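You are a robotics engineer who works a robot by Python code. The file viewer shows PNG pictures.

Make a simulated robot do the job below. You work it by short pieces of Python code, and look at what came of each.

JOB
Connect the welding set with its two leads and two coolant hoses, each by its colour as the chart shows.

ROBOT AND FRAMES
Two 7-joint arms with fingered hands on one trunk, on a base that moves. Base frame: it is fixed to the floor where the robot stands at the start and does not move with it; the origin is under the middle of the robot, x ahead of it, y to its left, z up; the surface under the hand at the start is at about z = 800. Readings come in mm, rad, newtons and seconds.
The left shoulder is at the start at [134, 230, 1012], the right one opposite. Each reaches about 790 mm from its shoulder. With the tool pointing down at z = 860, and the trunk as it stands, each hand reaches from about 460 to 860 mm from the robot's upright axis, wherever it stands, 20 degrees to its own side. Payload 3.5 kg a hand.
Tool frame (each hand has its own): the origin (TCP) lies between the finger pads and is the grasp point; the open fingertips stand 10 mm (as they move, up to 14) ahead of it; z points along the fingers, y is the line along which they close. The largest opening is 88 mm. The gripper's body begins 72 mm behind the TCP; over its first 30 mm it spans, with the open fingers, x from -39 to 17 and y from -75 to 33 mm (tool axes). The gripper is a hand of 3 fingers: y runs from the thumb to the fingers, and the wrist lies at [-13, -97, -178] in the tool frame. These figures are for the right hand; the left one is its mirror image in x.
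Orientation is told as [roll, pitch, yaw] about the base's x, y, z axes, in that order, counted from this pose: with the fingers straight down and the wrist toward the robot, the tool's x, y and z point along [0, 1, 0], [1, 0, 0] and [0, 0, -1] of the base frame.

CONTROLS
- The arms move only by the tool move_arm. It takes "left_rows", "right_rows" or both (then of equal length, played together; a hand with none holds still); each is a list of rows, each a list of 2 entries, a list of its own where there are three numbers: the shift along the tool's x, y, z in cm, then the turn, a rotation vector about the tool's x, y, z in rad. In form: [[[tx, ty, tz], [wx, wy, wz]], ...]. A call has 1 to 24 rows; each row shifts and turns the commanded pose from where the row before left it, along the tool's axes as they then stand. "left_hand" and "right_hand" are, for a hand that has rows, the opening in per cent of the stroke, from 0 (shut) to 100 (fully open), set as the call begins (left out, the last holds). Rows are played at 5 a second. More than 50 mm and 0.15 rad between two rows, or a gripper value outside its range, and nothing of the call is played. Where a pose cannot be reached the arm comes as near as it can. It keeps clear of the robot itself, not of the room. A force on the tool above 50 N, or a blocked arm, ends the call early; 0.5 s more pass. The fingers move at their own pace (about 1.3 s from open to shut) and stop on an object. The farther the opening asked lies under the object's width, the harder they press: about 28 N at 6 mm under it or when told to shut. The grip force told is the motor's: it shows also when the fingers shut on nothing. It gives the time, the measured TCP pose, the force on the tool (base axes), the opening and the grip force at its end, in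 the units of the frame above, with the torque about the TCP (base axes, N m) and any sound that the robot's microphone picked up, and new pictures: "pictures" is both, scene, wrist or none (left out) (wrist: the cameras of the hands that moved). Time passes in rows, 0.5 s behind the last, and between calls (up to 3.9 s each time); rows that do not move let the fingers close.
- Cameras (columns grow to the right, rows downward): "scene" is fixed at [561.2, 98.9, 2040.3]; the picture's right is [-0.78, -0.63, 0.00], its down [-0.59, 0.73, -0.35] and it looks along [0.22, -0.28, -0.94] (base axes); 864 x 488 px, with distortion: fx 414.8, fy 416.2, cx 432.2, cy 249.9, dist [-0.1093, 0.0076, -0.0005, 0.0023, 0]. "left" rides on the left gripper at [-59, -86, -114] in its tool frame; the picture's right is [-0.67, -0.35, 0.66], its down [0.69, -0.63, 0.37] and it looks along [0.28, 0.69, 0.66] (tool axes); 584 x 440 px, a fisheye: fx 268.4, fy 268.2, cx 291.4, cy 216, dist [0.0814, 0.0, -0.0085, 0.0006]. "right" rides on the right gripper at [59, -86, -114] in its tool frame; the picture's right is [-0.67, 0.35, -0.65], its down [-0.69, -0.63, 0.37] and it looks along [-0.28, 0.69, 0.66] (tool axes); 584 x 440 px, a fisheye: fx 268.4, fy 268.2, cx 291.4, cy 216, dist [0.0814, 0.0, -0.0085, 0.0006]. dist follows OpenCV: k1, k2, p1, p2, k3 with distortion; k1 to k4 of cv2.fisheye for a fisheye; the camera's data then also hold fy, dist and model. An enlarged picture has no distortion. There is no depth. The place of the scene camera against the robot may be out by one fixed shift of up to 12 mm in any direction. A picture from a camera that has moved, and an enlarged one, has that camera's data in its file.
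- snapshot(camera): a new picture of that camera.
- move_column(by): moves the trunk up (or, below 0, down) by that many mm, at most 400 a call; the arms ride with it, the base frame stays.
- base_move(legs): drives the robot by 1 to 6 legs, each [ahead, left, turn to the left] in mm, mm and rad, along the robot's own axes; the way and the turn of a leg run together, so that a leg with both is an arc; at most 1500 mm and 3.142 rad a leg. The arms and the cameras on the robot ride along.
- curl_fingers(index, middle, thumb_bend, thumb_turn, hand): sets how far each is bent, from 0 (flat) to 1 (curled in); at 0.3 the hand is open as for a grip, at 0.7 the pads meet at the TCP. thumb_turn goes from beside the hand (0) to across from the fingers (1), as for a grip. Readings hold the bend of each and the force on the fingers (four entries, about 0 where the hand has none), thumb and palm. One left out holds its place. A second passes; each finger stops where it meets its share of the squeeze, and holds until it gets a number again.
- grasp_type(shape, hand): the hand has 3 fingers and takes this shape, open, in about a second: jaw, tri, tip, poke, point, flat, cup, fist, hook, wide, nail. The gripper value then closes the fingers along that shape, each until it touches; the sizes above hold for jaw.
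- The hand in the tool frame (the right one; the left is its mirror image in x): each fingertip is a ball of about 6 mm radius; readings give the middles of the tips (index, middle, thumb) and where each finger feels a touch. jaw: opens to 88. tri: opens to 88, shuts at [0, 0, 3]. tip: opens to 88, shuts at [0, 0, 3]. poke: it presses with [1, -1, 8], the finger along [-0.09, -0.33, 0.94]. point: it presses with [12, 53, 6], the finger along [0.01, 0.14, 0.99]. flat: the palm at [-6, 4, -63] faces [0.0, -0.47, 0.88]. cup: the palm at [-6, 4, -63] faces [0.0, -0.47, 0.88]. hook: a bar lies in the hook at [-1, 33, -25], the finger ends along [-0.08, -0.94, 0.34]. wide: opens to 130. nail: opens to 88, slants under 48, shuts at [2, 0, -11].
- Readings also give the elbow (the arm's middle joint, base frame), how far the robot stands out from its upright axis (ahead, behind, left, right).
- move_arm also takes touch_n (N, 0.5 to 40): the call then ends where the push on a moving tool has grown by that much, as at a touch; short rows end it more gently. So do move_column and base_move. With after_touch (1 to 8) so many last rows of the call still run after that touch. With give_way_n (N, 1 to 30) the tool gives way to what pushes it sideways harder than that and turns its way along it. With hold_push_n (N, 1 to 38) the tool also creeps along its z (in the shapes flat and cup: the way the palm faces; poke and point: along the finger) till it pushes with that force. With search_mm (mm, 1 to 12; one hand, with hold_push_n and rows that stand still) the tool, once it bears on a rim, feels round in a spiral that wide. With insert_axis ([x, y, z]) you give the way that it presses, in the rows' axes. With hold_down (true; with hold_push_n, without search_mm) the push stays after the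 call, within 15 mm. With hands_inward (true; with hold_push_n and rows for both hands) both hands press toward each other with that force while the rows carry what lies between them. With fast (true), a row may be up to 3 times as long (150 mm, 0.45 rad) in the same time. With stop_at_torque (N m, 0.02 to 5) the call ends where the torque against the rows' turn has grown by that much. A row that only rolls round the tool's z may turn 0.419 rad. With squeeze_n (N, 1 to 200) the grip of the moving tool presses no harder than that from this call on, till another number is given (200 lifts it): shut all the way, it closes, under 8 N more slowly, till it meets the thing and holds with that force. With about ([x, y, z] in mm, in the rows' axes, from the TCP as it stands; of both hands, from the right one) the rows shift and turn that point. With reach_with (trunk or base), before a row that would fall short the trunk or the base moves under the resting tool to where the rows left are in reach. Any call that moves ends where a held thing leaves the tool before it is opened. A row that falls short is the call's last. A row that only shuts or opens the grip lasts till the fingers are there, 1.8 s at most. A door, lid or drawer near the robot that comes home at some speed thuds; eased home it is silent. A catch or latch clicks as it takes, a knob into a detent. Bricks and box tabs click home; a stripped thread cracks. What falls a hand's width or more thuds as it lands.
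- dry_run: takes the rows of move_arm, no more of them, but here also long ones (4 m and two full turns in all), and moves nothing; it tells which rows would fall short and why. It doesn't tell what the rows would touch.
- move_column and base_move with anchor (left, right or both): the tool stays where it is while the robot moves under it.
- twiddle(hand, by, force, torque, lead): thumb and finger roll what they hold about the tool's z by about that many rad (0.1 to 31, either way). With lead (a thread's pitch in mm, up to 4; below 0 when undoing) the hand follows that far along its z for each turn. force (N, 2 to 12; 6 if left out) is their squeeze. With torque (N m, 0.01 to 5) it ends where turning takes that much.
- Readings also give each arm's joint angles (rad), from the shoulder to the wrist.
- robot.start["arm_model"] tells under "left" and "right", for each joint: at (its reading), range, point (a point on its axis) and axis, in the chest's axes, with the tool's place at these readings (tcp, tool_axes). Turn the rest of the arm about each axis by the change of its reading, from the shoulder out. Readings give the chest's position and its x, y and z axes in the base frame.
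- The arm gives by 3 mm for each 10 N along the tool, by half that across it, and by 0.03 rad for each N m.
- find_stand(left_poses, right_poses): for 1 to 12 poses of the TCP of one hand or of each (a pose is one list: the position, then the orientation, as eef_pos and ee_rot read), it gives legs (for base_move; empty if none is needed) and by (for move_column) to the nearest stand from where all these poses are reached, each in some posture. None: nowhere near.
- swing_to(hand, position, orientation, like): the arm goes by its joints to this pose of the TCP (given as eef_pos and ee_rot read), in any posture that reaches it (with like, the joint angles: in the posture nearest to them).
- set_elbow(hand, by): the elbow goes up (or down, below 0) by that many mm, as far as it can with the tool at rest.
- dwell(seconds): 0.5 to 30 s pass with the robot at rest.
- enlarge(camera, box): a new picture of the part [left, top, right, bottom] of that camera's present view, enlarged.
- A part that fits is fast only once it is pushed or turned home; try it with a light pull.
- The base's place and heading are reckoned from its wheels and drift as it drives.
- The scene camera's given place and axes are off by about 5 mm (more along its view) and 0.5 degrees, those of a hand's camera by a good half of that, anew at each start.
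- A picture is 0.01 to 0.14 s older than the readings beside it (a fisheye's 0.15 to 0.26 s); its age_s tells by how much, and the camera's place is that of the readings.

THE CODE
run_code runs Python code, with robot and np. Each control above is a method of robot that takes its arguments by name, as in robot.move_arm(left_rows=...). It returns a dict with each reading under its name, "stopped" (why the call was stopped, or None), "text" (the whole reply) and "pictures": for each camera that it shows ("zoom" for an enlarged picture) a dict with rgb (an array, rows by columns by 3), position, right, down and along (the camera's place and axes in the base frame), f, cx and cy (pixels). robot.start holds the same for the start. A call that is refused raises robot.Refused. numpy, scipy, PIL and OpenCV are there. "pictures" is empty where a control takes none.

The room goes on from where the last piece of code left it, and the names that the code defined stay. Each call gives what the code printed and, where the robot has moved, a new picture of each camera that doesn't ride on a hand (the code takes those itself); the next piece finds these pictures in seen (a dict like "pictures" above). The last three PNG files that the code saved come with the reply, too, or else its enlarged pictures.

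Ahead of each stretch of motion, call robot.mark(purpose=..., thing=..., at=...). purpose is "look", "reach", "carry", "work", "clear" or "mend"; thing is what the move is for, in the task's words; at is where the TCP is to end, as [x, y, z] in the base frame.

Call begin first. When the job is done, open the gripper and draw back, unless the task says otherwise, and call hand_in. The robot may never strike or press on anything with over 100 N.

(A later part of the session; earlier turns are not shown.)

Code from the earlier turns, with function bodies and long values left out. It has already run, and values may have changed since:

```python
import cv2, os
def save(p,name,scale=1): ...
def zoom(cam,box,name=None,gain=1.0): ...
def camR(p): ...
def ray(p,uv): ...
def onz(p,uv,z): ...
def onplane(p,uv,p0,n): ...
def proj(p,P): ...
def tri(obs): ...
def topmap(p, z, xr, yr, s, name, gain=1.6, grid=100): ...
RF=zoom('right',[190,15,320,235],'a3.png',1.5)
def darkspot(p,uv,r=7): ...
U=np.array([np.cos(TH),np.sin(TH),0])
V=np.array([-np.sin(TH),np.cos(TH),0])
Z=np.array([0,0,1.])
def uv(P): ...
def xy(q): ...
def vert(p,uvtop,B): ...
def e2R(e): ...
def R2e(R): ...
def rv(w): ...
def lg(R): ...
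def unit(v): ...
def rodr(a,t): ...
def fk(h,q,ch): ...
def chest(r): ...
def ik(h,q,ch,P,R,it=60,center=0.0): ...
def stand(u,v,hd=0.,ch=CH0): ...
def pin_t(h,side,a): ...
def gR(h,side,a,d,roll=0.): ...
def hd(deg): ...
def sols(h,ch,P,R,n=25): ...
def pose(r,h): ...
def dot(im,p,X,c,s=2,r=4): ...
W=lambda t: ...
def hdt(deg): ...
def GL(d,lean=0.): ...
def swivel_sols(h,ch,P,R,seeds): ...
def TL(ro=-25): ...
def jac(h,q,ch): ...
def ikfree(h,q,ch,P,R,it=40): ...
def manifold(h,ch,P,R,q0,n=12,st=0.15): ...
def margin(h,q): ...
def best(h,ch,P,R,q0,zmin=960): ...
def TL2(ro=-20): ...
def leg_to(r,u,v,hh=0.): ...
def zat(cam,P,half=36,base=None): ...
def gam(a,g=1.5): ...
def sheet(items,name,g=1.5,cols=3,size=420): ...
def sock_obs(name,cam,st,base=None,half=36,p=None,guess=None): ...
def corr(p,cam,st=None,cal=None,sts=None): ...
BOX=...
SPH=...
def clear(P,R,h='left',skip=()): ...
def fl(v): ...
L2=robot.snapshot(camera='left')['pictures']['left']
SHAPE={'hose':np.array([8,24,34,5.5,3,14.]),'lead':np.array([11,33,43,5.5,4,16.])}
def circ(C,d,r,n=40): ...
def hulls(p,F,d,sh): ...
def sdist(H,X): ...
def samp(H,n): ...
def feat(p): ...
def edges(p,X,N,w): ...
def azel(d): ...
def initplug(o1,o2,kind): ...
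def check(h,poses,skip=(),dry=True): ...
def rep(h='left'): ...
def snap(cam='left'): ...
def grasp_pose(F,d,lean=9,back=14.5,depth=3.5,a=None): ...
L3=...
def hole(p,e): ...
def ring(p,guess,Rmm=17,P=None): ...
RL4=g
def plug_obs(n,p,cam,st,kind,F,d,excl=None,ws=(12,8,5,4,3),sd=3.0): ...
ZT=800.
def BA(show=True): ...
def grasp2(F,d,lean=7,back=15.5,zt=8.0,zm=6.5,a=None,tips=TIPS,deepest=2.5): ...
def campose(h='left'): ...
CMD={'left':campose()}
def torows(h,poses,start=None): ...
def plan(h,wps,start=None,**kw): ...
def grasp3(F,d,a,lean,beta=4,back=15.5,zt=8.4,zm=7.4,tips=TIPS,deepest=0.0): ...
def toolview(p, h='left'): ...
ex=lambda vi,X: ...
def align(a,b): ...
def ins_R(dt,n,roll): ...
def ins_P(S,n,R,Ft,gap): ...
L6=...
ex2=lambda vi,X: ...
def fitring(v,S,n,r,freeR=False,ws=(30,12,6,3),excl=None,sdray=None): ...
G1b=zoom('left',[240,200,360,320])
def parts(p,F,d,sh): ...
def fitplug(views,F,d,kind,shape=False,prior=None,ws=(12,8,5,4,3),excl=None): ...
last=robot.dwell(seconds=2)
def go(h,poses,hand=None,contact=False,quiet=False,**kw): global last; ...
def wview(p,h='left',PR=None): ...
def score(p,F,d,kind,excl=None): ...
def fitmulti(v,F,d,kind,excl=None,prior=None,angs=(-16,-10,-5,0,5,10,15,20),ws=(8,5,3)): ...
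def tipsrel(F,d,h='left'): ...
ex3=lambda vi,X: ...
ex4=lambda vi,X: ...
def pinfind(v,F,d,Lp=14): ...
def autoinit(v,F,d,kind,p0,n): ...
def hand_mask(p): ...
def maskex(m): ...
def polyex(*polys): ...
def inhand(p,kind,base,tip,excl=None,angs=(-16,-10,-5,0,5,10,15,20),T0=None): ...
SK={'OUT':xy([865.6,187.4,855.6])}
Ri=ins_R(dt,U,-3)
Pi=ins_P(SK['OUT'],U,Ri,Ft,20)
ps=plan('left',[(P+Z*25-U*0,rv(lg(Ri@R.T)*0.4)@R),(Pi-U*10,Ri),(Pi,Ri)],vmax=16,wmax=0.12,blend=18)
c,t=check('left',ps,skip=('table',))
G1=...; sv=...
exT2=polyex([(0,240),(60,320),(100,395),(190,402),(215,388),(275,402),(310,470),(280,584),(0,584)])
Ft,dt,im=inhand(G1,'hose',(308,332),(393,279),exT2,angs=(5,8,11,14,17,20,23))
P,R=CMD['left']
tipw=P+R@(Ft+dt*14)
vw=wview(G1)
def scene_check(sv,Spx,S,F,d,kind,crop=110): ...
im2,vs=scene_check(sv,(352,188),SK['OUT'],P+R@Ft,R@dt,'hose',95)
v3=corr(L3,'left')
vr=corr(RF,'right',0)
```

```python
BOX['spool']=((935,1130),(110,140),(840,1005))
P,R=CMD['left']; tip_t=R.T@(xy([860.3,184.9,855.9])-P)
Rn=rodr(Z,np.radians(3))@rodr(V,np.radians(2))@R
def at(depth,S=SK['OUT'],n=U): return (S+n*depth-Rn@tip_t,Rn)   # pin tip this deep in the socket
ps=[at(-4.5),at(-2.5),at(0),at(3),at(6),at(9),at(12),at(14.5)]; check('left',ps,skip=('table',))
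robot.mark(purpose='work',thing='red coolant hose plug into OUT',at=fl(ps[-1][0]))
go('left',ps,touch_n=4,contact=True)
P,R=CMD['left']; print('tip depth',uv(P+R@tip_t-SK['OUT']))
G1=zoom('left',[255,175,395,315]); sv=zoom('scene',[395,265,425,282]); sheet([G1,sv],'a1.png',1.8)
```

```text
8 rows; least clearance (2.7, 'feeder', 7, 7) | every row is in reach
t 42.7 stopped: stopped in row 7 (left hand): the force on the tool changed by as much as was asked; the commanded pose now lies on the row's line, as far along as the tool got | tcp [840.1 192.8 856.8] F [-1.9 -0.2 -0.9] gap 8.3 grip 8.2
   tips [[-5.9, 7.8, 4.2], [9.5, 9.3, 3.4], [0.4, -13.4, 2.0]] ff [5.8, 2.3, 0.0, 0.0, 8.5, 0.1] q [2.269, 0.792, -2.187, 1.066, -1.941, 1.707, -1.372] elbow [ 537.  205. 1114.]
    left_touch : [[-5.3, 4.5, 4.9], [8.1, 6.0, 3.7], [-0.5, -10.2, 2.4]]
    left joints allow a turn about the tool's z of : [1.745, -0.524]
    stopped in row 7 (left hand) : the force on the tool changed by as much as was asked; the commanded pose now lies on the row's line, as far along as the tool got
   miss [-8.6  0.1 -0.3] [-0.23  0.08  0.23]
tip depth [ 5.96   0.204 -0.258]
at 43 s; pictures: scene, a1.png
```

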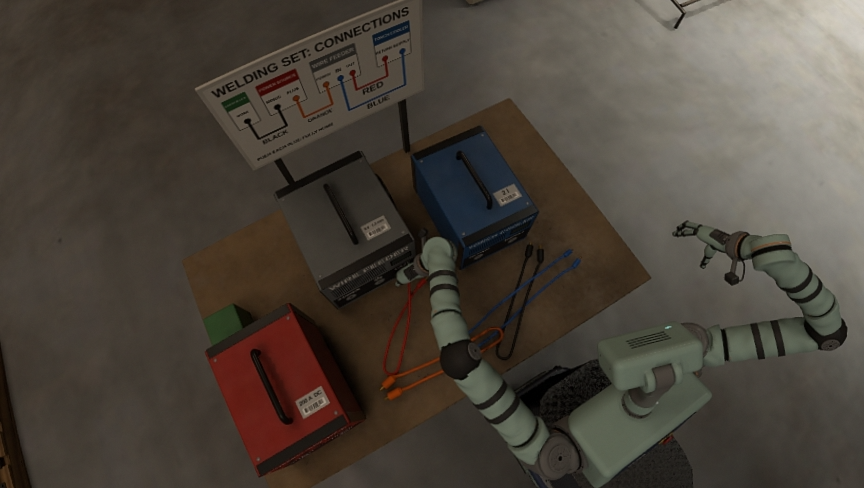

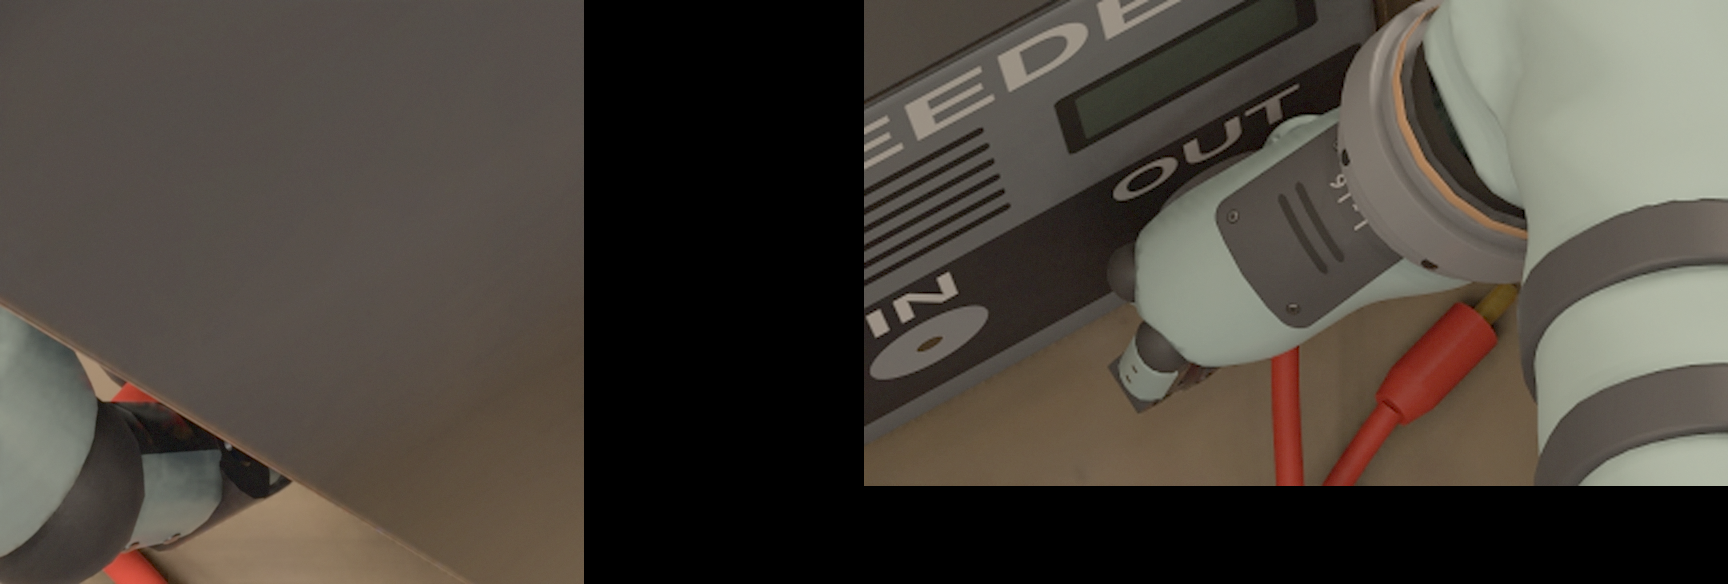

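```python
print('torque',uv(np.array(last['left_wrist_torque'])))
Rn=R
def at(depth,S=SK['OUT'],n=U): return (S+n*depth-Rn@tip_t,Rn)
ps=[at(x) for x in (6.5,8,10,12,14,15.5,17)]
go('left',ps,hand=0,squeeze_n=16,touch_n=15,contact=True)
print(last['text'][:200]); print('torque',uv(np.array(last['left_wrist_torque'])))
P,R=CMD['left']; print('tip depth',uv(P+R@tip_t-SK['OUT']))
G2=snap(); sv=zoom('scene',[395,265,425,282]); sheet([G2,sv],'a1.png',1.8)
```

```text
torque [0.032 0.002 0.01 ]
t 44.4 stopped: None | tcp [848.4 192.1 859.1] F [-13.8   0.8   1.1] gap 6.9 grip 16.4
   tips [[-2.7, 7.9, 3.8], [9.3, 10.2, 3.2], [1.0, -12.8, 1.6]] ff [10.4, 5.9, 0.0, 0.1, 17.0, 0.0] q [2.244, 0.75, -2.183, 0.972, -1.925, 1.716, -1.426] elbow [ 542.  193. 1107.]
    left_touch : [[-3.1, 4.5, 4.0], [10.7, 6.5, 2.7], [0.6, -8.9, 2.3]]
    left joints allow a turn about the tool's z of : [1.745, -0.349]
   miss [-3.5 -0.8  0.9] [-0.02  0.31  0.1 ]
t: 44.4
left_eef_pos: [860.3, -128.9, 859.1]
left_ee_rot: [-0.19, 0.058, 1.255]
left_wrist_force: [-12.6, 5.8, 1.1]
left_wrist_torque: [0.01, 0.03, -0.05]
left_finger_gap: 6.9
left_gripper_force: 16.4
torque [-0.002  0.032 -0.05 ]
tip depth [17.  0.  0.]
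at 44 s; pictures: scene, a1.png
```

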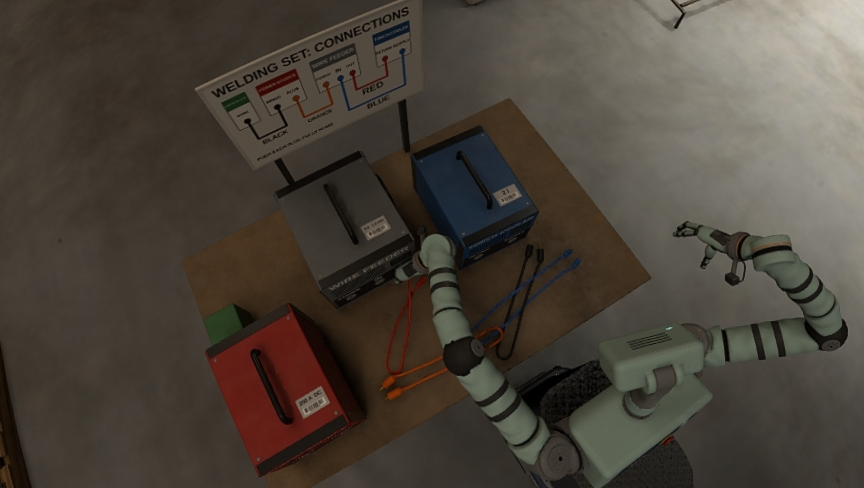

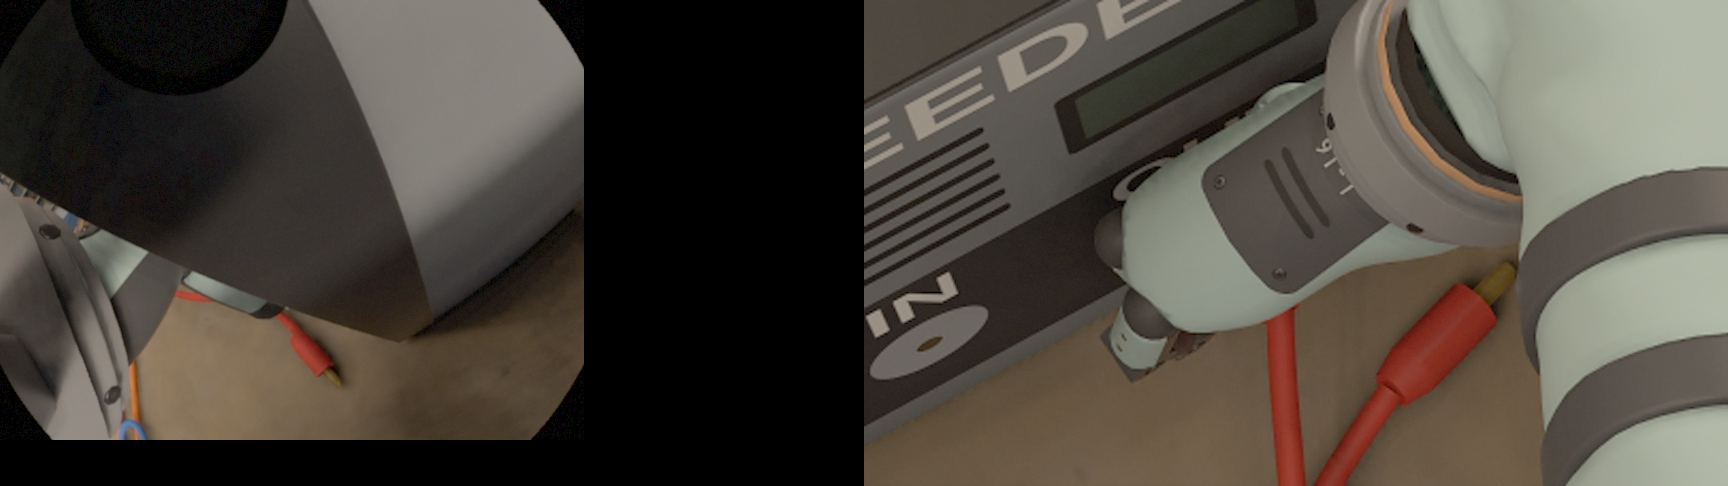

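```python
print(last['text'])
ps=[at(18.5),at(19.8)]
go('left',ps,hand=0,squeeze_n=22,touch_n=9,contact=True)
print('torque',uv(np.array(last['left_wrist_torque'])))
Pm=(campose()[0]+pose(last,'left')[0])/2; print('tip depth',uv(Pm+Rn@tip_t-SK['OUT']))
```

```text
t: 44.4
left_eef_pos: [860.3, -128.9, 859.1]
left_ee_rot: [-0.19, 0.058, 1.255]
left_wrist_force: [-12.6, 5.8, 1.1]
left_wrist_torque: [0.01, 0.03, -0.05]
left_finger_gap: 6.9
left_gripper_force: 16.4
left_shape: jaw
left_bend: [0.67, 0.66, 0.64, 1.0]
left_finger forces: [10.4, 5.9, 0.0, 0.1, 17.0, 0.0]
left_fingertips: [[-2.7, 7.9, 3.8], [9.3, 10.2, 3.2], [1.0, -12.8, 1.6]]
left_touch: [[-3.1, 4.5, 4.0], [10.7, 6.5, 2.7], [0.6, -8.9, 2.3]]
left_joint angles: [2.244, 0.75, -2.183, 0.972, -1.925, 1.716, -1.426]
left_elbow: [575.6, -16.6, 1106.7]
right_eef_pos: [289.0, -556.9, 1121.3]
right_ee_rot: [0.002, -0.001, -0.362]
right_wrist_force: [-0.1, 0.0, 0.0]
right_wrist_torque: [-0.01, 0.01, -0.03]
right_finger_gap: 87.5
right_gripper_force: 0.0
right_shape: jaw
right_bend: [0.3, 0.3, 0.3, 0.97]
right_finger forces: [0.1, 0.0, 0.1, 0.0, 0.0, 0.0]
right_fingertips: [[4.5, 49.2, 1.8], [-8.7, 50.3, 2.9], [-0.1, -50.4, 0.4]]
right_joint angles: [1.391, 2.564, -0.276, 2.105, 2.864, -1.634, 0.962]
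right_elbow: [-64.5, -558.3, 1173.4]
left joints allow a turn about the tool's z of: [1.745, -0.349]
trunk travel left (down, up): [-89.0, 365.0]
robot x, y, heading: [83.3, -139.1, -0.361]
stands out: [780.0, 260.0, 363.0, 521.0]
chest position: [152.0, -165.1, 996.7]
chest axes: [[0.8787, -0.3315, -0.3434], [0.3532, 0.9356, 0.0006], [0.3211, -0.1218, 0.9392]]
t 45.2 stopped: None | tcp [852.  190.1 858.3] F [-10.4  -0.6   0.9] gap 5.9 grip 22.3
   tips [[-3.7, 8.0, 3.6], [11.0, 9.7, 2.9], [1.0, -12.8, 1.6]] ff [13.3, 7.0, 0.1, 0.0, 21.4, 0.1] q [2.236, 0.738, -2.182, 0.942, -1.922, 1.716, -1.44] elbow [ 541.  191. 1101.]
    left_touch : [[-3.1, 5.3, 4.1], [11.5, 6.1, 3.3], [2.5, -8.5, 3.1]]
    left joints allow a turn about the tool's z of : [1.745, -0.349]
    heard : snap
   miss [-2.2 -1.7  1.2] [0.05 0.16 0.1 ]
torque [-0.046  0.036 -0.02 ]
tip depth [17.567 -1.66   1.246]
at 45 s; pictures: scene
```

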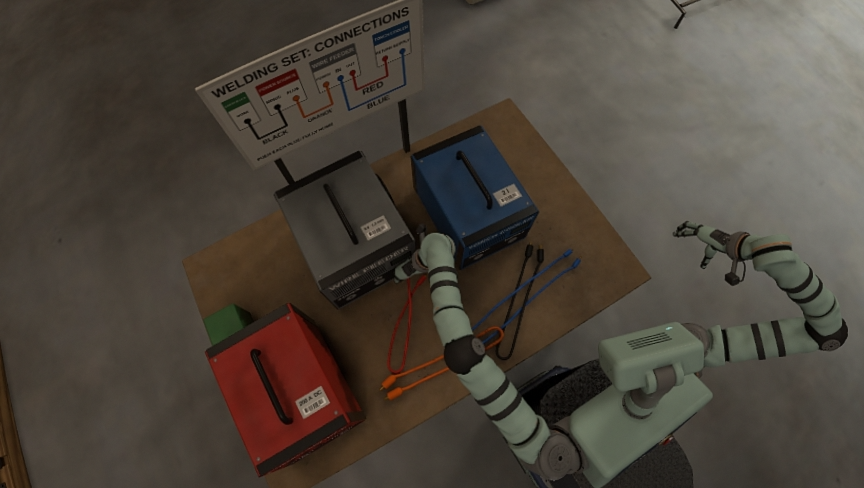

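```python
ps=[at(16.5),at(14.5),at(13.2)]
go('left',ps,contact=True)
Pm=(campose()[0]+pose(last,'left')[0])/2; print('tip depth',uv(Pm+Rn@tip_t-SK['OUT']))
```

```text
t 46.2 stopped: None | tcp [848.3 191.3 858.1] F [ 5.3 -1.   3.3] gap 5.9 grip 21.6
   tips [[-3.7, 8.0, 3.6], [10.4, 9.4, 2.8], [-1.0, -13.6, 2.0]] ff [13.5, 5.5, 0.1, 0.0, 21.2, 0.0] q [2.255, 0.764, -2.183, 1.007, -1.932, 1.707, -1.401] elbow [ 537.  198. 1107.]
    left_touch : [[-3.8, 4.3, 4.1], [9.1, 5.2, 1.9], [-1.6, -9.9, 2.8]]
    left joints allow a turn about the tool's z of : [1.745, -0.349]
   miss [ 1.  -1.4  0.1] [-0.05 -0.16 -0.16]
tip depth [14.212 -1.409  0.139]
at 46 s; pictures: scene
```

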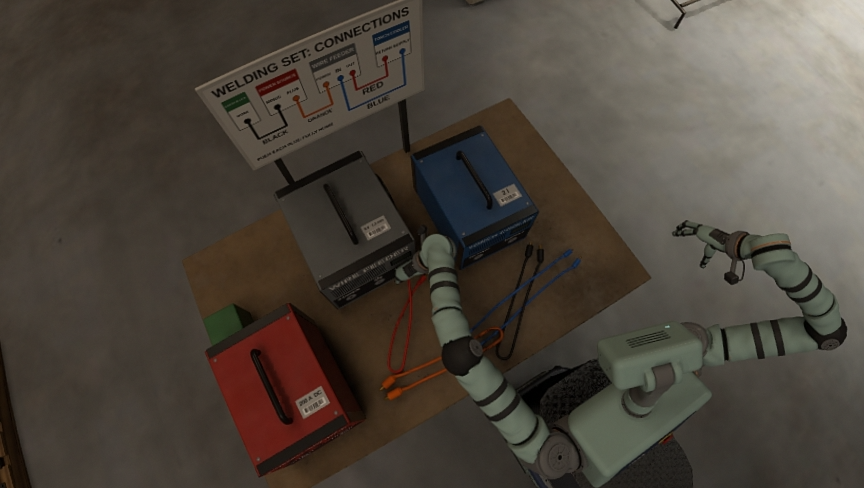

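```python
sv=zoom('scene',[405,275,435,292]); vS=corr(sv,'scene'); gl=zoom('left',[270,305,370,405]); vL=wview(gl)
cb=zat('scene',np.array(snap('right')['position']),14); 
pr_=snap('right'); Rc=camR(pr_); oc=np.array(pr_['position']); vs=corr(cb,'scene'); im=cb['rgb'].astype(np.uint8).copy()
cor=np.array([[sx*14,sy*11,sz] for sx in(-1,1) for sy in(-1,1) for sz in(0,-22)]); q=proj(vs,oc+cor@Rc.T)
for i in range(8):
    for j in range(i):
        if (cor[i]!=cor[j]).sum()==1: cv2.line(im,tuple(q[i].astype(int).tolist()),tuple(q[j].astype(int).tolist()),(0,255,0),1)
sheet([gl,sv],'a1.png',1.8); sheet([im],'a2.png',1.8)
```

```text
at 46 s; pictures: a1.png, a2.png
```

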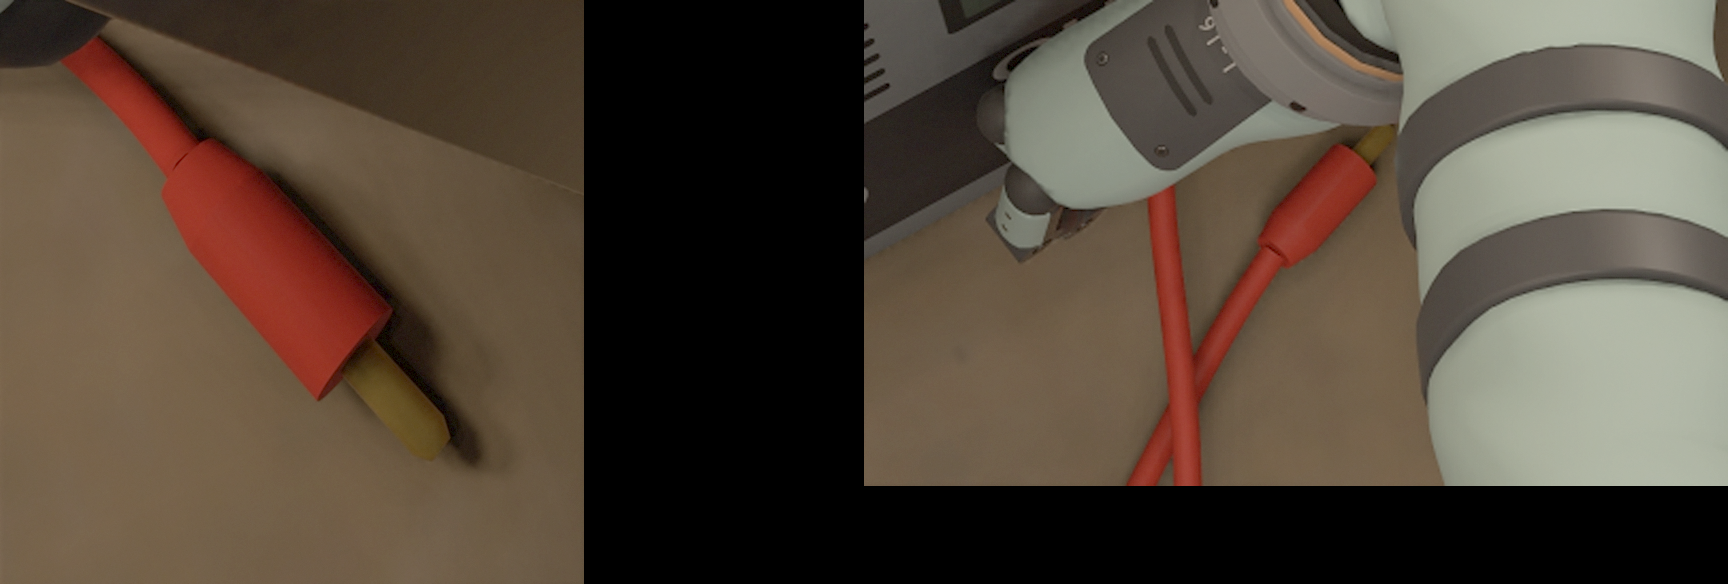

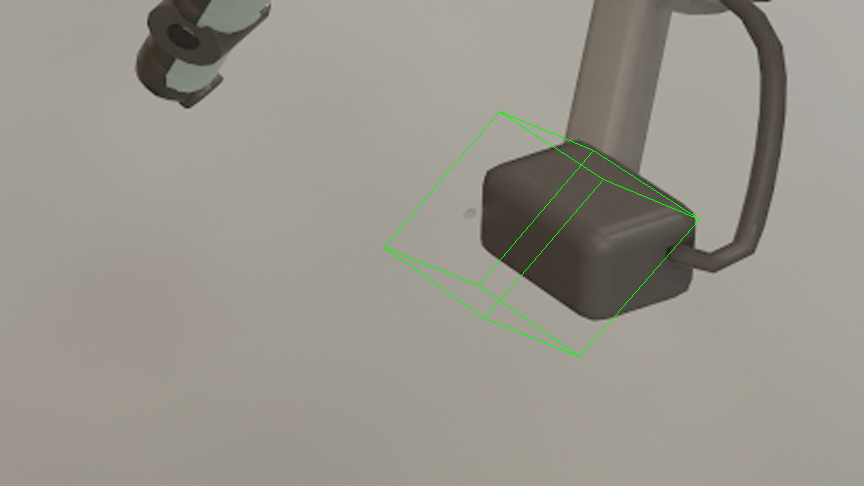

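```python
SPH[-1]=((-61,-91,-119),14); SPH.append(((-65,-101,-129),14))
F=onz(vL,(357,355),807.5); d=unit(onz(vL,(440,450),806.5)-F)
F1,d1,im=fitmulti(vL,F,d,'hose',angs=(0,4,8,12,16,20)); print('hand cam',uv(F1),azel(d1))
F2,d2,s,ims,e=fitplug([vL,vS],F1,d1,'hose',excl=lambda vi,X:(X[:,1]<140)&(vi==1),ws=(8,5,3,3)); print('both',uv(F2),azel(d2),e)
sheet([im,ims[1]],'a1.png',1.8)
```

```text
scores [(0, 250, 0.04), (4, 309, 0.03), (8, 298, 0.03), (12, 252, 0.05), (16, 237, 0.06), (20, 218, 0.05)]
hand cam [823.164 140.438 806.879] (-69.1, -9.4)
both [823.919 140.245 809.063] (-69.1, -8.7) 0.07614244126324776
at 46 s; pictures: a1.png
```

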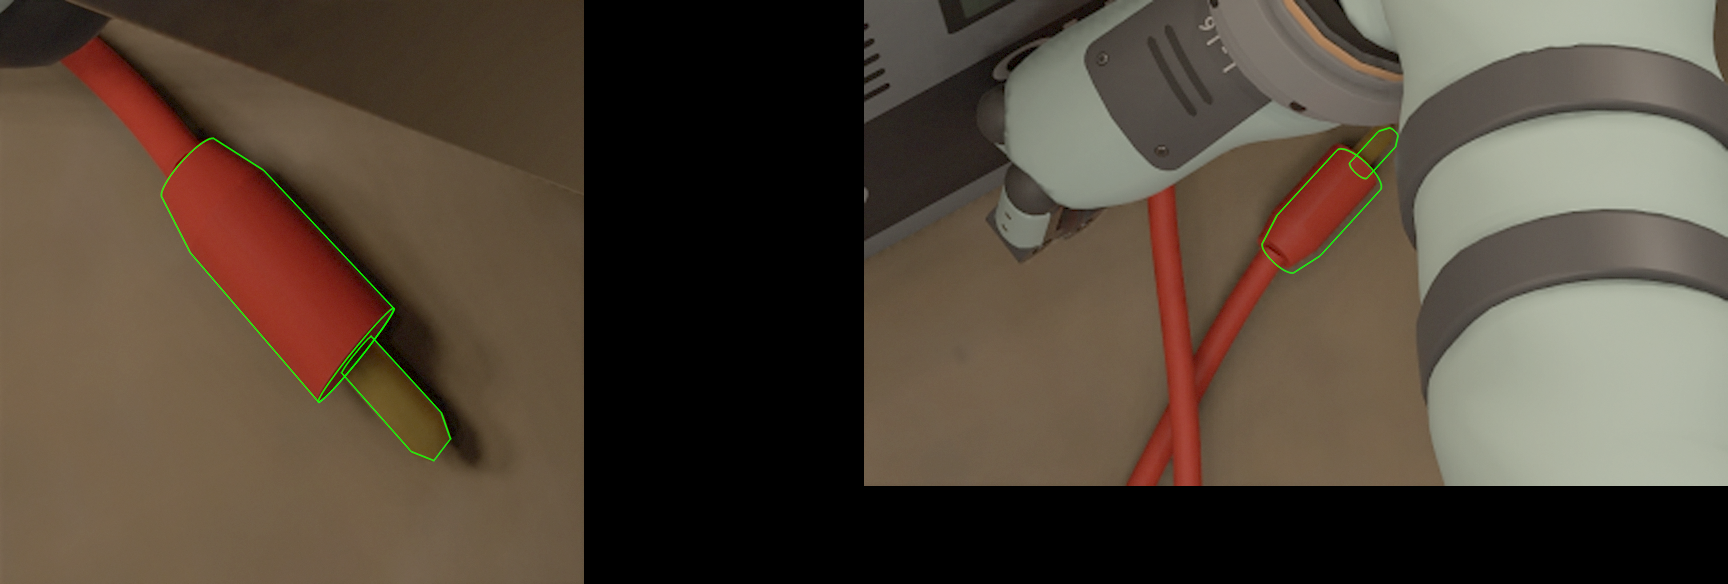

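```python
vt=toolview(G1b); print('closed: caps',[onplane(vt,q,[-12.5,0,0],[1,0,0]).round(0) for q in [(283,128),(160,20)]],'thumb cap',onplane(vt,(307,392),[-4,0,0],[1,0,0]).round(0))
vt=toolview(RL4); print('open22: cap',onplane(vt,(252,85),[-12.5,0,0],[1,0,0]).round(0))
vt=toolview(L3); print('open28 index axis',[onplane(vt,np.array(q)/1.5,[-6,0,0],[1,0,0]).round(0) for q in [(447,353),(425,328),(390,298),(330,280)]], 'outer edge',[onplane(vt,np.array(q)/1.5,[-6,0,0],[1,0,0]).round(0) for q in [(440,320),(400,283),(335,252),(290,245)]])
# R2's hose behind OUT, from hand camera and scene
vS=corr(sv,'scene')
for q in [(298,195),(305,280),(318,370),(325,480)]:
    print([uv(onz(vS,q,z)).round(0) for z in (855,835,815)])
```

```text
closed: caps [array([-12.,  16.,  -7.]), array([-12.,  27., -24.])] thumb cap [ -4. -19. -15.]
open22: cap [-12.  23.  -9.]
open28 index axis [array([-6., 20.,  2.]), array([-6., 31., -6.]), array([ -6.,  41., -22.]), array([ -6.,  29., -54.])] outer edge [array([-6., 48., 12.]), array([-6., 63., -8.]), array([ -6.,  55., -47.]), array([ -6.,  39., -69.])]
[array([830., 191., 855.]), array([836., 189., 835.]), array([841., 188., 815.])]
[array([810., 200., 855.]), array([815., 199., 835.]), array([821., 197., 815.])]
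[array([788., 208., 855.]), array([794., 207., 835.]), array([799., 205., 815.])]
[array([764., 220., 855.]), array([768., 219., 835.]), array([773., 217., 815.])]
at 46 s; pictures: none, as the robot has not moved
```

```python
def seg(a,b,ra,rb,n=4): return [(np.array(a)+(np.array(b,float)-a)*s,ra+(rb-ra)*s) for s in np.linspace(0,1,n)]
FING=seg((-5,17.5,3.5),(-5.5,23,-9),7,7.5,3)+seg((-5.5,23,-9),(-6,33,-26),7.5,9.5)+seg((-6,33,-26),(-7,27,-58),9,10,5)+seg((9,17.7,3.5),(9.5,25,-8),7,7.5,3)+seg((9.5,25,-8),(10,38,-25),7.5,9.5)+seg((10,38,-25),(11,28,-58),9,10,5)
FING+=seg((0.5,-18.5,2.5),(1,-25,-13),7.5,8.5,3)+seg((1,-25,-13),(2,-32,-32),8.5,11,3)+seg((2,-32,-32),(2,-25,-58),12,17,4)
for x in (-4,4,12): FING+=seg((x,20,-66),(x+3,-20,-95),12,14,5)
FC=np.array([c for c,r in FING]); FR=np.array([r for c,r in FING])
def dseg(X,a,b):
    e=b-a; t=np.clip((X-a)@e/(e@e),0,1); return np.linalg.norm(X-a-t[:,None]*e,axis=1)
def fclear(P,R,caps):
    X=uv(P+FC@R.T); return [round(float((dseg(X,np.array(a,float),np.array(b,float))-FR-r).min()),1) for a,b,r in caps]
def fbox(P,R,n):
    X=uv(P+FC@R.T); b=np.array(BOX[n],float); return round(float((np.linalg.norm(np.maximum(0,np.maximum(b[:,0]-X,X-b[:,1])),axis=1)-FR).min()),1)
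OUTcaps=[((866,187.4,855.6),(840,187.4,855.6),7.5),((834,188,855),(790,208,843),3.6)]
F=xy([822.7,140.8,807.4]); d=unit(hdt(-69.1)-Z*np.tan(np.radians(9)))
import io,contextlib
def quiet(f,*a,**k):
    with contextlib.redirect_stdout(io.StringIO()): return f(*a,**k)
for a in (0,10,18,26,32):
    for lean in (0,8,16):
        line='a %d lean %d '%(a,lean)
        for beta in (0,10):
            for back in (15,8):
                Pg,Rg=quiet(grasp3,F,d,a,lean,beta=beta,back=back,deepest=-2); line+=' | b%d k%d %s %s'%(beta,back,fclear(Pg,Rg,OUTcaps),fbox(Pg,Rg,'feeder'))
        print(line)
```

```text
a 0 lean 0  | b0 k15 [0.7, 9.3] 3.6 | b0 k8 [7.3, 16.2] 1.1 | b10 k15 [6.0, 14.9] 1.8 | b10 k8 [12.6, 21.9] -0.7
a 0 lean 8  | b0 k15 [2.2, 9.1] 7.5 | b0 k8 [8.5, 16.1] 5.1 | b10 k15 [7.0, 14.3] 6.0 | b10 k8 [13.5, 21.3] 3.6
a 0 lean 16  | b0 k15 [3.0, 8.9] 12.6 | b0 k8 [9.7, 16.0] 10.3 | b10 k15 [7.4, 13.7] 11.5 | b10 k8 [14.0, 20.7] 9.4
a 10 lean 0  | b0 k15 [-5.9, 2.0] 5.2 | b0 k8 [0.6, 8.6] 2.7 | b10 k15 [-1.0, 7.3] 2.7 | b10 k8 [5.5, 14.1] 0.2
a 10 lean 8  | b0 k15 [-3.0, 2.9] 9.1 | b0 k8 [3.5, 9.8] 6.7 | b10 k15 [1.3, 7.4] 6.5 | b10 k8 [7.9, 14.4] 4.2
a 10 lean 16  | b0 k15 [-0.9, 4.6] 14.3 | b0 k8 [5.6, 11.6] 12.1 | b10 k15 [3.2, 8.5] 11.8 | b10 k8 [9.8, 15.5] 9.6
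a 18 lean 0  | b0 k15 [-10.5, -4.0] 6.4 | b0 k8 [-4.7, 2.2] 3.9 | b10 k15 [-7.0, 1.5] 3.3 | b10 k8 [-0.8, 7.9] 0.8
a 18 lean 8  | b0 k15 [-7.8, -3.1] 10.4 | b0 k8 [-1.6, 3.9] 8.0 | b10 k15 [-4.6, 1.8] 6.8 | b10 k8 [2.0, 8.5] 4.5
a 18 lean 16  | b0 k15 [-4.0, -0.1] 15.1 | b0 k8 [2.1, 6.9] 12.8 | b10 k15 [-1.3, 3.9] 11.8 | b10 k8 [5.3, 10.3] 9.6
a 26 lean 0  | b0 k15 [-13.5, -8.9] 7.7 | b0 k8 [-10.9, -4.1] 5.2 | b10 k15 [-13.3, -3.3] 3.8 | b10 k8 [-7.2, 2.3] 1.3
a 26 lean 8  | b0 k15 [-11.4, -8.7] 11.3 | b0 k8 [-6.7, -1.7] 8.9 | b10 k15 [-9.9, -4.2] 7.0 | b10 k8 [-4.0, 1.5] 4.7
a 26 lean 16  | b0 k15 [-7.3, -4.4] 15.5 | b0 k8 [-1.9, 2.0] 13.2 | b10 k15 [-5.4, -2.0] 11.6 | b10 k8 [-0.1, 4.3] 9.4
a 32 lean 0  | b0 k15 [-10.8, -8.7] 8.6 | b0 k8 [-14.7, -8.4] 6.1 | b10 k15 [-16.1, -5.3] 4.2 | b10 k8 [-11.8, -2.0] 1.7
a 32 lean 8  | b0 k15 [-10.6, -9.8] 11.8 | b0 k8 [-9.0, -6.9] 9.4 | b10 k15 [-12.3, -8.8] 7.1 | b10 k8 [-9.4, -3.6] 4.8
a 32 lean 16  | b0 k15 [-8.4, -6.9] 15.6 | b0 k8 [-4.1, -2.2] 13.4 | b10 k15 [-8.9, -6.5] 11.4 | b10 k8 [-4.3, 0.1] 9.2
at 46 s; pictures: none, as the robot has not moved
```

```python
robot.mark(purpose='clear',thing='red coolant hose plug in OUT',at=fl(xy([815,190,882])))
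Pg,Rg=grasp3(F,d,8,8,beta=8,back=9,zt=8.6,zm=7.6,deepest=0); print(uv(Pg),fclear(Pg,Rg,OUTcaps),fbox(Pg,Rg,'feeder'))
P,R=CMD['left']; w=lg(Rg@R.T)
Pv=Pg+Z*22-U*2
st=(P+U*1.5,R)
ps=[st,st]+plan('left',[(P-U*12+Z*18,R),(xy([805,186,885]),rv(w*0.2)@R),(xy([795,165,880]),rv(w*0.7)@R),(xy([808,146,858]),Rg),(Pv,Rg)],start=st,vmax=14,wmax=0.14,blend=14)
c,t=check('left',ps,skip=('table',))
for p in ps: print(uv(p[0]).round(0),clear(*p,skip=('table',)),fclear(*p,OUTcaps),fbox(*p,'feeder'))
```

```text
depth 5.4 tip z [12.9 13.   8.6] rel [[-1.6, 16.0, 5.3], [-14.9, 18.4, 3.3], [-10.8, -18.9, -0.5]]
[818.98  148.13  814.091] [7.2, 14.0] 5.0
17 rows; least clearance (2.4, 'feeder', 7, 0) | every row is in reach
[849. 193. 858.] (2.4, 'feeder', 7) [-1.7, 10.4] 4.0
[849. 193. 858.] (2.4, 'feeder', 7) [-1.7, 10.4] 4.0
[845. 193. 864.] (6.6, 'feeder', 7) [-0.2, 8.6] 8.2
[837. 192. 874.] (11.7, 'feeder', 11) [6.8, 11.6] 16.7
[824. 190. 879.] (21.1, 'feeder', 11) [15.6, 15.7] 27.2
[811. 187. 883.] (27.0, 'cooler', 10) [21.5, 20.0] 37.5
[804. 184. 885.] (22.0, 'cooler', 12) [24.2, 21.3] 40.6
[802. 180. 884.] (12.6, 'cooler', 12) [22.5, 20.3] 38.4
[800. 176. 883.] (5.0, 'cooler', 12) [21.7, 20.1] 36.6
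[798. 172. 882.] (6.6, 'cooler', 12) [21.9, 21.0] 35.2
[796. 168. 881.] (19.0, 'cooler', 11) [23.4, 21.5] 34.4
[796. 163. 878.] (30.0, 'cooler', 11) [23.8, 20.7] 32.2
[800. 157. 871.] (27.9, 'feeder', 5) [19.3, 17.6] 26.5
[805. 151. 864.] (22.2, 'feeder', 5) [16.3, 17.7] 21.4
[809. 147. 855.] (17.0, 'feeder', 5) [15.6, 18.5] 15.1
[814. 147. 843.] (11.7, 'feeder', 5) [10.1, 15.1] 9.7
[817. 148. 836.] (9.0, 'feeder', 5) [7.9, 14.6] 7.0
at 46 s; pictures: scene
```

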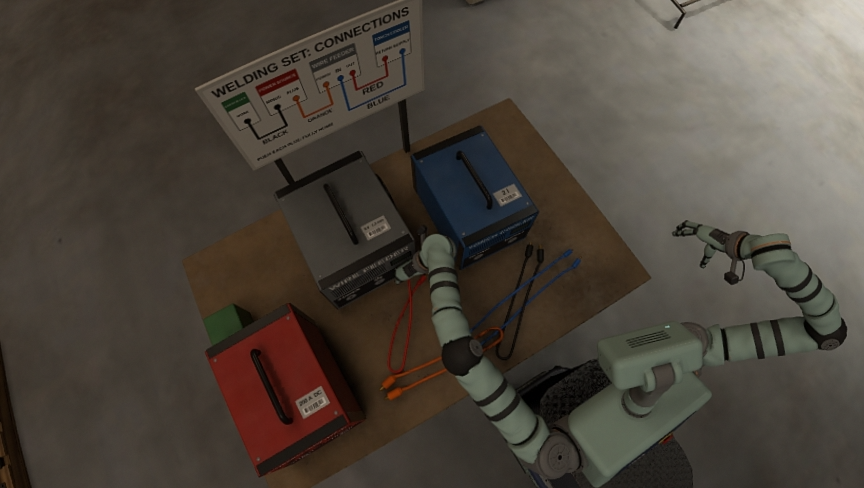

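```python
Pg,Rg=grasp3(F,d,8,5,beta=5,back=10,zt=8.4,zm=7.4,deepest=0); Pg=Pg-U*1.5; print(uv(Pg),fclear(Pg,Rg,OUTcaps),fbox(Pg,Rg,'feeder'))
w=lg(Rg@R.T); Pv=Pg+Z*20-U*2
ps=[st,st]+plan('left',[(P-U*12+Z*18,R),(xy([805,195,886]),rv(w*0.2)@R),(xy([795,188,884]),rv(w*0.62)@R),(xy([804,146,860]),Rg),(Pv,Rg)],start=st,vmax=14,wmax=0.14,blend=14)
c,t=check('left',ps,skip=('table',)); cl=[min(clear(*p,skip=('table','feeder'))[0],fclear(*p,OUTcaps)[0],fbox(*p,'feeder')) for p in ps]; print(cl)
if min(cl[3:])>4 and t.startswith('every'):
    go('left',ps,hand=29)
    G1=zoom('left',[250,210,390,350]); sv=zoom('scene',[395,265,425,282]); sheet([G1,sv],'a1.png',1.8); L7=snap(); save(L7,'a2.png',1.3)
```

```text
depth 4.1 tip z [10.8 11.   8.5] rel [[-3.5, 16.8, 2.9], [-16.8, 18.4, 1.0], [-10.7, -18.8, -0.6]]
[817.506 149.317 812.999] [4.1, 10.5] 6.0
17 rows; least clearance (2.4, 'feeder', 7, 0) | every row is in reach
[-1.7, -1.7, -0.2, 6.8, 15.5, 26.0, 29.3, 26.1, 21.2, 20.9, 22.2, 16.8, 16.2, 16.5, 12.8, 6.0, 3.4]
at 46 s; pictures: scene
```

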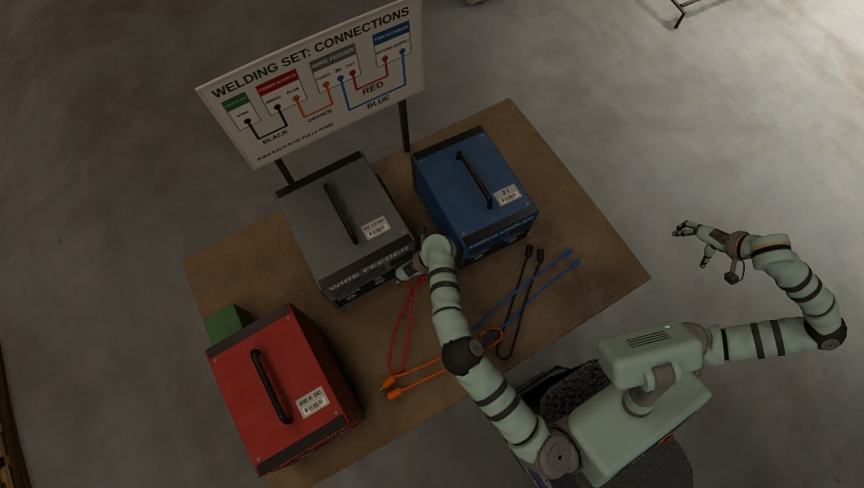

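```python
Pv=Pg+Z*22-U*2-V*8
ps=[st,st]+plan('left',[(P-U*12+Z*18,R),(xy([805,195,886]),rv(w*0.2)@R),(xy([795,188,884]),rv(w*0.62)@R),(xy([804,142,860]),Rg),(Pv,Rg)],start=st,vmax=14,wmax=0.14,blend=14)
c,t=check('left',ps,skip=('table',)); cl=[min(clear(*p,skip=('table','feeder'))[0],fclear(*p,OUTcaps)[0],fbox(*p,'feeder')) for p in ps]; print(cl)
if min(cl[3:])>4 and t.startswith('every'):
    go('left',ps,hand=29)
    G1=zoom('left',[230,200,370,340]); sv=zoom('scene',[395,265,425,282]); sheet([G1,sv],'a1.png',1.8); L7=snap(); save(L7,'a2.png',1.3)
```

```text
17 rows; least clearance (2.4, 'feeder', 7, 0) | every row is in reach
[-1.7, -1.7, -0.2, 6.6, 15.3, 25.7, 29.3, 26.4, 21.3, 20.6, 22.6, 17.4, 17.3, 18.5, 16.7, 11.0, 8.0]
t 50.0 stopped: None | tcp [814.4 141.5 835.1] F [-0.2  0.2  0. ] gap 22.9 grip 0.0
   tips [[-5.5, 19.4, 3.8], [9.8, 18.9, 3.3], [-0.5, -19.7, 2.3]] ff [0.0, 0.0, 0.0, 0.0, 0.0, 0.0] q [2.327, 1.079, -2.164, 1.658, -2.217, 0.997, -1.869] elbow [ 493.  278. 1134.]
    left joints allow a turn about the tool's z of : [0.698, -1.92]
   miss [-1.2 -0.4  0.7] [ 0.13 -0.18  0.05]
at 50 s; pictures: scene, a1.png, a2.png
```

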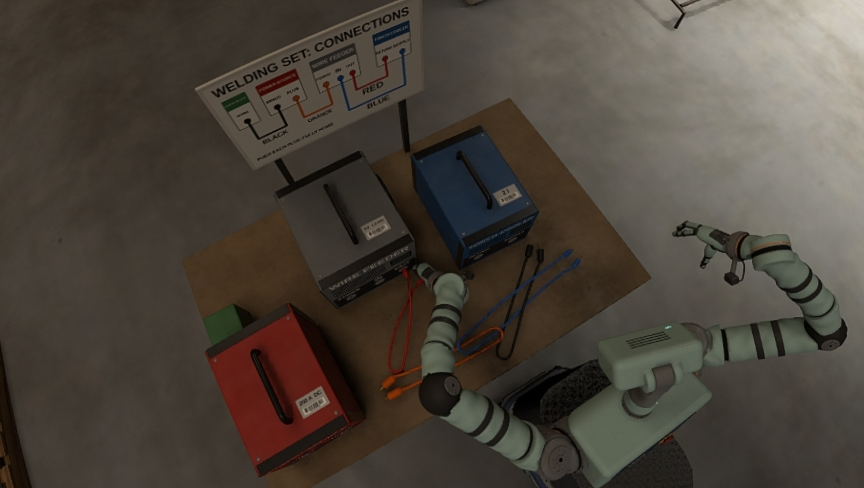

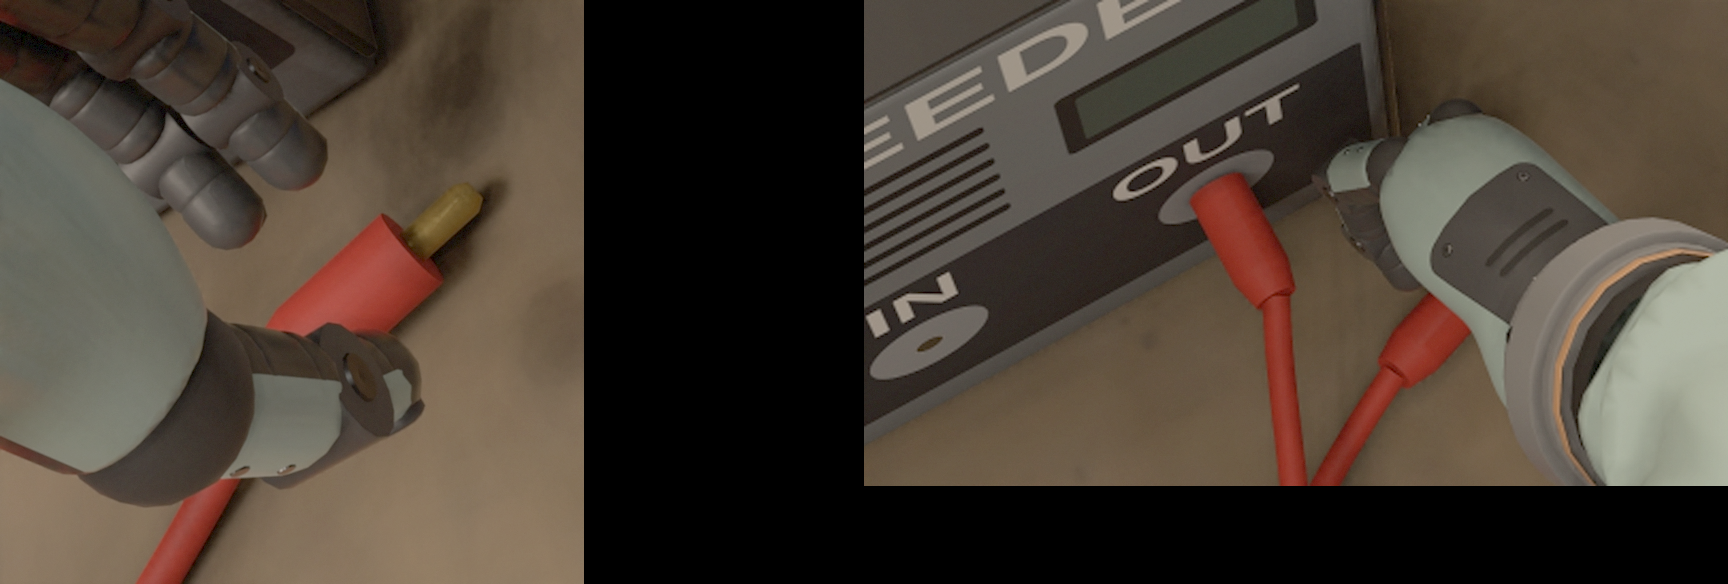

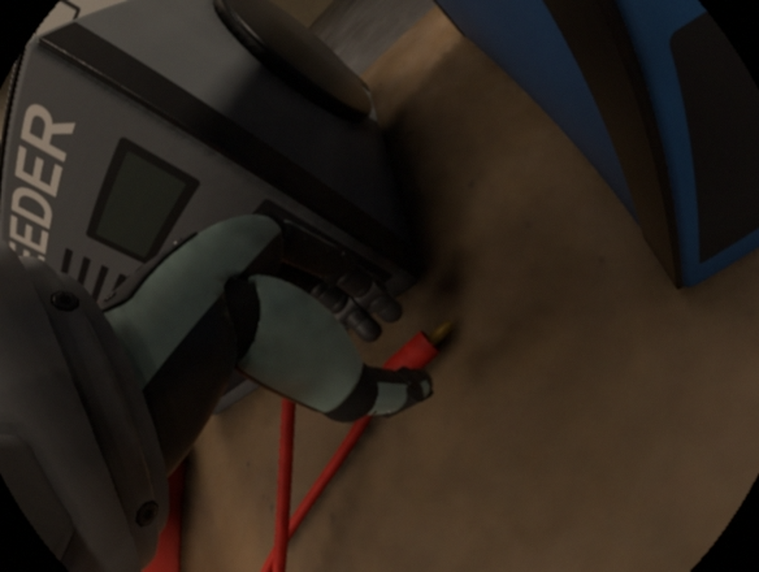

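```python
def ontable(p,base,tip,kind,excl=None,angs=(-16,-10,-5,0,5,10,15,20),v=None):
    v=v or wview(p); zc=ZT+SHAPE[kind][0]-0.1; F=onz(v,base,zc); d=unit(onz(v,tip,zc-1)-F)
    F,d,im=fitmulti(v,F,d,kind,excl=excl,angs=angs); o=np.array(v['position']); print('by size',uv(F).round(1),azel(d))
    zf=zc+max(0,d[2])*SHAPE[kind][1]; F=o+(F-o)*(zf-o[2])/(F[2]-o[2]); print('on table',uv(F).round(1))
    return F,d,im
F,d,im=ontable(G1,(412,250),(476,192),'hose',polyex([(0,80),(205,315),(275,330),(330,320),(400,335),(430,400),(250,584),(0,584)]),angs=(4,8,12,16,20,24)); sheet([im],'a1.png',1.8)
Pg,Rg=grasp3(F,d,8,5,beta=5,back=10,zt=8.4,zm=7.4,deepest=0); Pg=Pg-U*0.8; print(uv(Pg),fclear(Pg,Rg,OUTcaps),fbox(Pg,Rg,'feeder'))
ps=plan('left',[(Pg+Z*9-V*2,Rg),(Pg,Rg)],vmax=6,blend=5); c,t=check('left',ps,skip=('table',))
if abs(azel(d)[0]+69)<4 and np.linalg.norm(uv(F)-[822.7,140.8,807.4])<4:
    robot.mark(purpose='reach',thing='red coolant hose plug',at=fl(Pg))
    go('left',ps,touch_n=2.5,contact=True); print(tipsrel(F,d))
    if np.linalg.norm(CMD['left'][0]-Pg)<3:
        go('left',[CMD['left']]*2,hand=8,squeeze_n=6,contact=True)
    G1=zoom('left',[240,200,360,320]); sheet([G1],'a2.png',1.8)
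```

```text
scores [(4, 169, 0.07), (8, 174, 0.02), (12, 162, 0.06), (16, 144, 0.04), (20, 133, 0.03), (24, 127, 0.07)]
by size [824.5 138.2 807.9] (-68.6, -8.2)
on table [824.8 138.5 807.4]
depth 4.2 tip z [10.9 10.8  8.5] rel [[-3.5, 16.8, 3.0], [-16.8, 18.3, 1.0], [-10.7, -18.9, -0.5]]
[820.207 147.081 812.98 ] [5.5, 12.7] 3.6
5 rows; least clearance (3.0, 'feeder', 5, 3) | every row is in reach
t 51.5 stopped: None | tcp [820.4 146.2 812.5] F [ 0.6 -0.4  1.3] gap 22.9 grip 0.0
   tips [[-5.5, 19.4, 3.8], [9.8, 18.9, 3.3], [-0.5, -19.7, 2.3]] ff [0.0, 0.0, 0.0, 0.0, 0.4, 0.0] q [2.265, 1.07, -2.157, 1.627, -2.25, 0.951, -1.827] elbow [ 505.  279. 1121.]
    left_touch : [None, None, [-2.7, -23.2, 9.8]]
    left joints allow a turn about the tool's z of : [0.524, -1.745]
   miss [ 0.4 -1.3 -0.6] [ 0.23 -0.17 -0.57]
[[-2.7, 17.8, 3.1], [-17.9, 18.8, 1.4], [-11.2, -20.5, -0.0]]
t 52.8 stopped: None | tcp [820.4 146.2 812.4] F [ 0.1 -0.2  0.2] gap 11.5 grip 5.7
   tips [[-4.8, 11.2, 4.0], [9.0, 11.9, 2.9], [-0.1, -11.2, 1.9]] ff [4.4, 0.5, 0.0, 0.0, 5.0, 0.0] q [2.264, 1.07, -2.157, 1.627, -2.25, 0.951, -1.827] elbow [ 503.  279. 1117.]
    left_mean force : [0.0, -0.08, 0.35]
    left_touch : [[-4.7, 6.4, 3.8], [8.7, 7.1, 3.0], [0.2, -8.5, 2.6]]
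    right_mean force : [0.13, 0.14, 0.23]
    left joints allow a turn about the tool's z of : [0.524, -1.745]
   miss [ 0.3 -1.2 -0.7] [ 0.41 -0.08 -0.56]
at 53 s; pictures: scene, a1.png, a2.png
```

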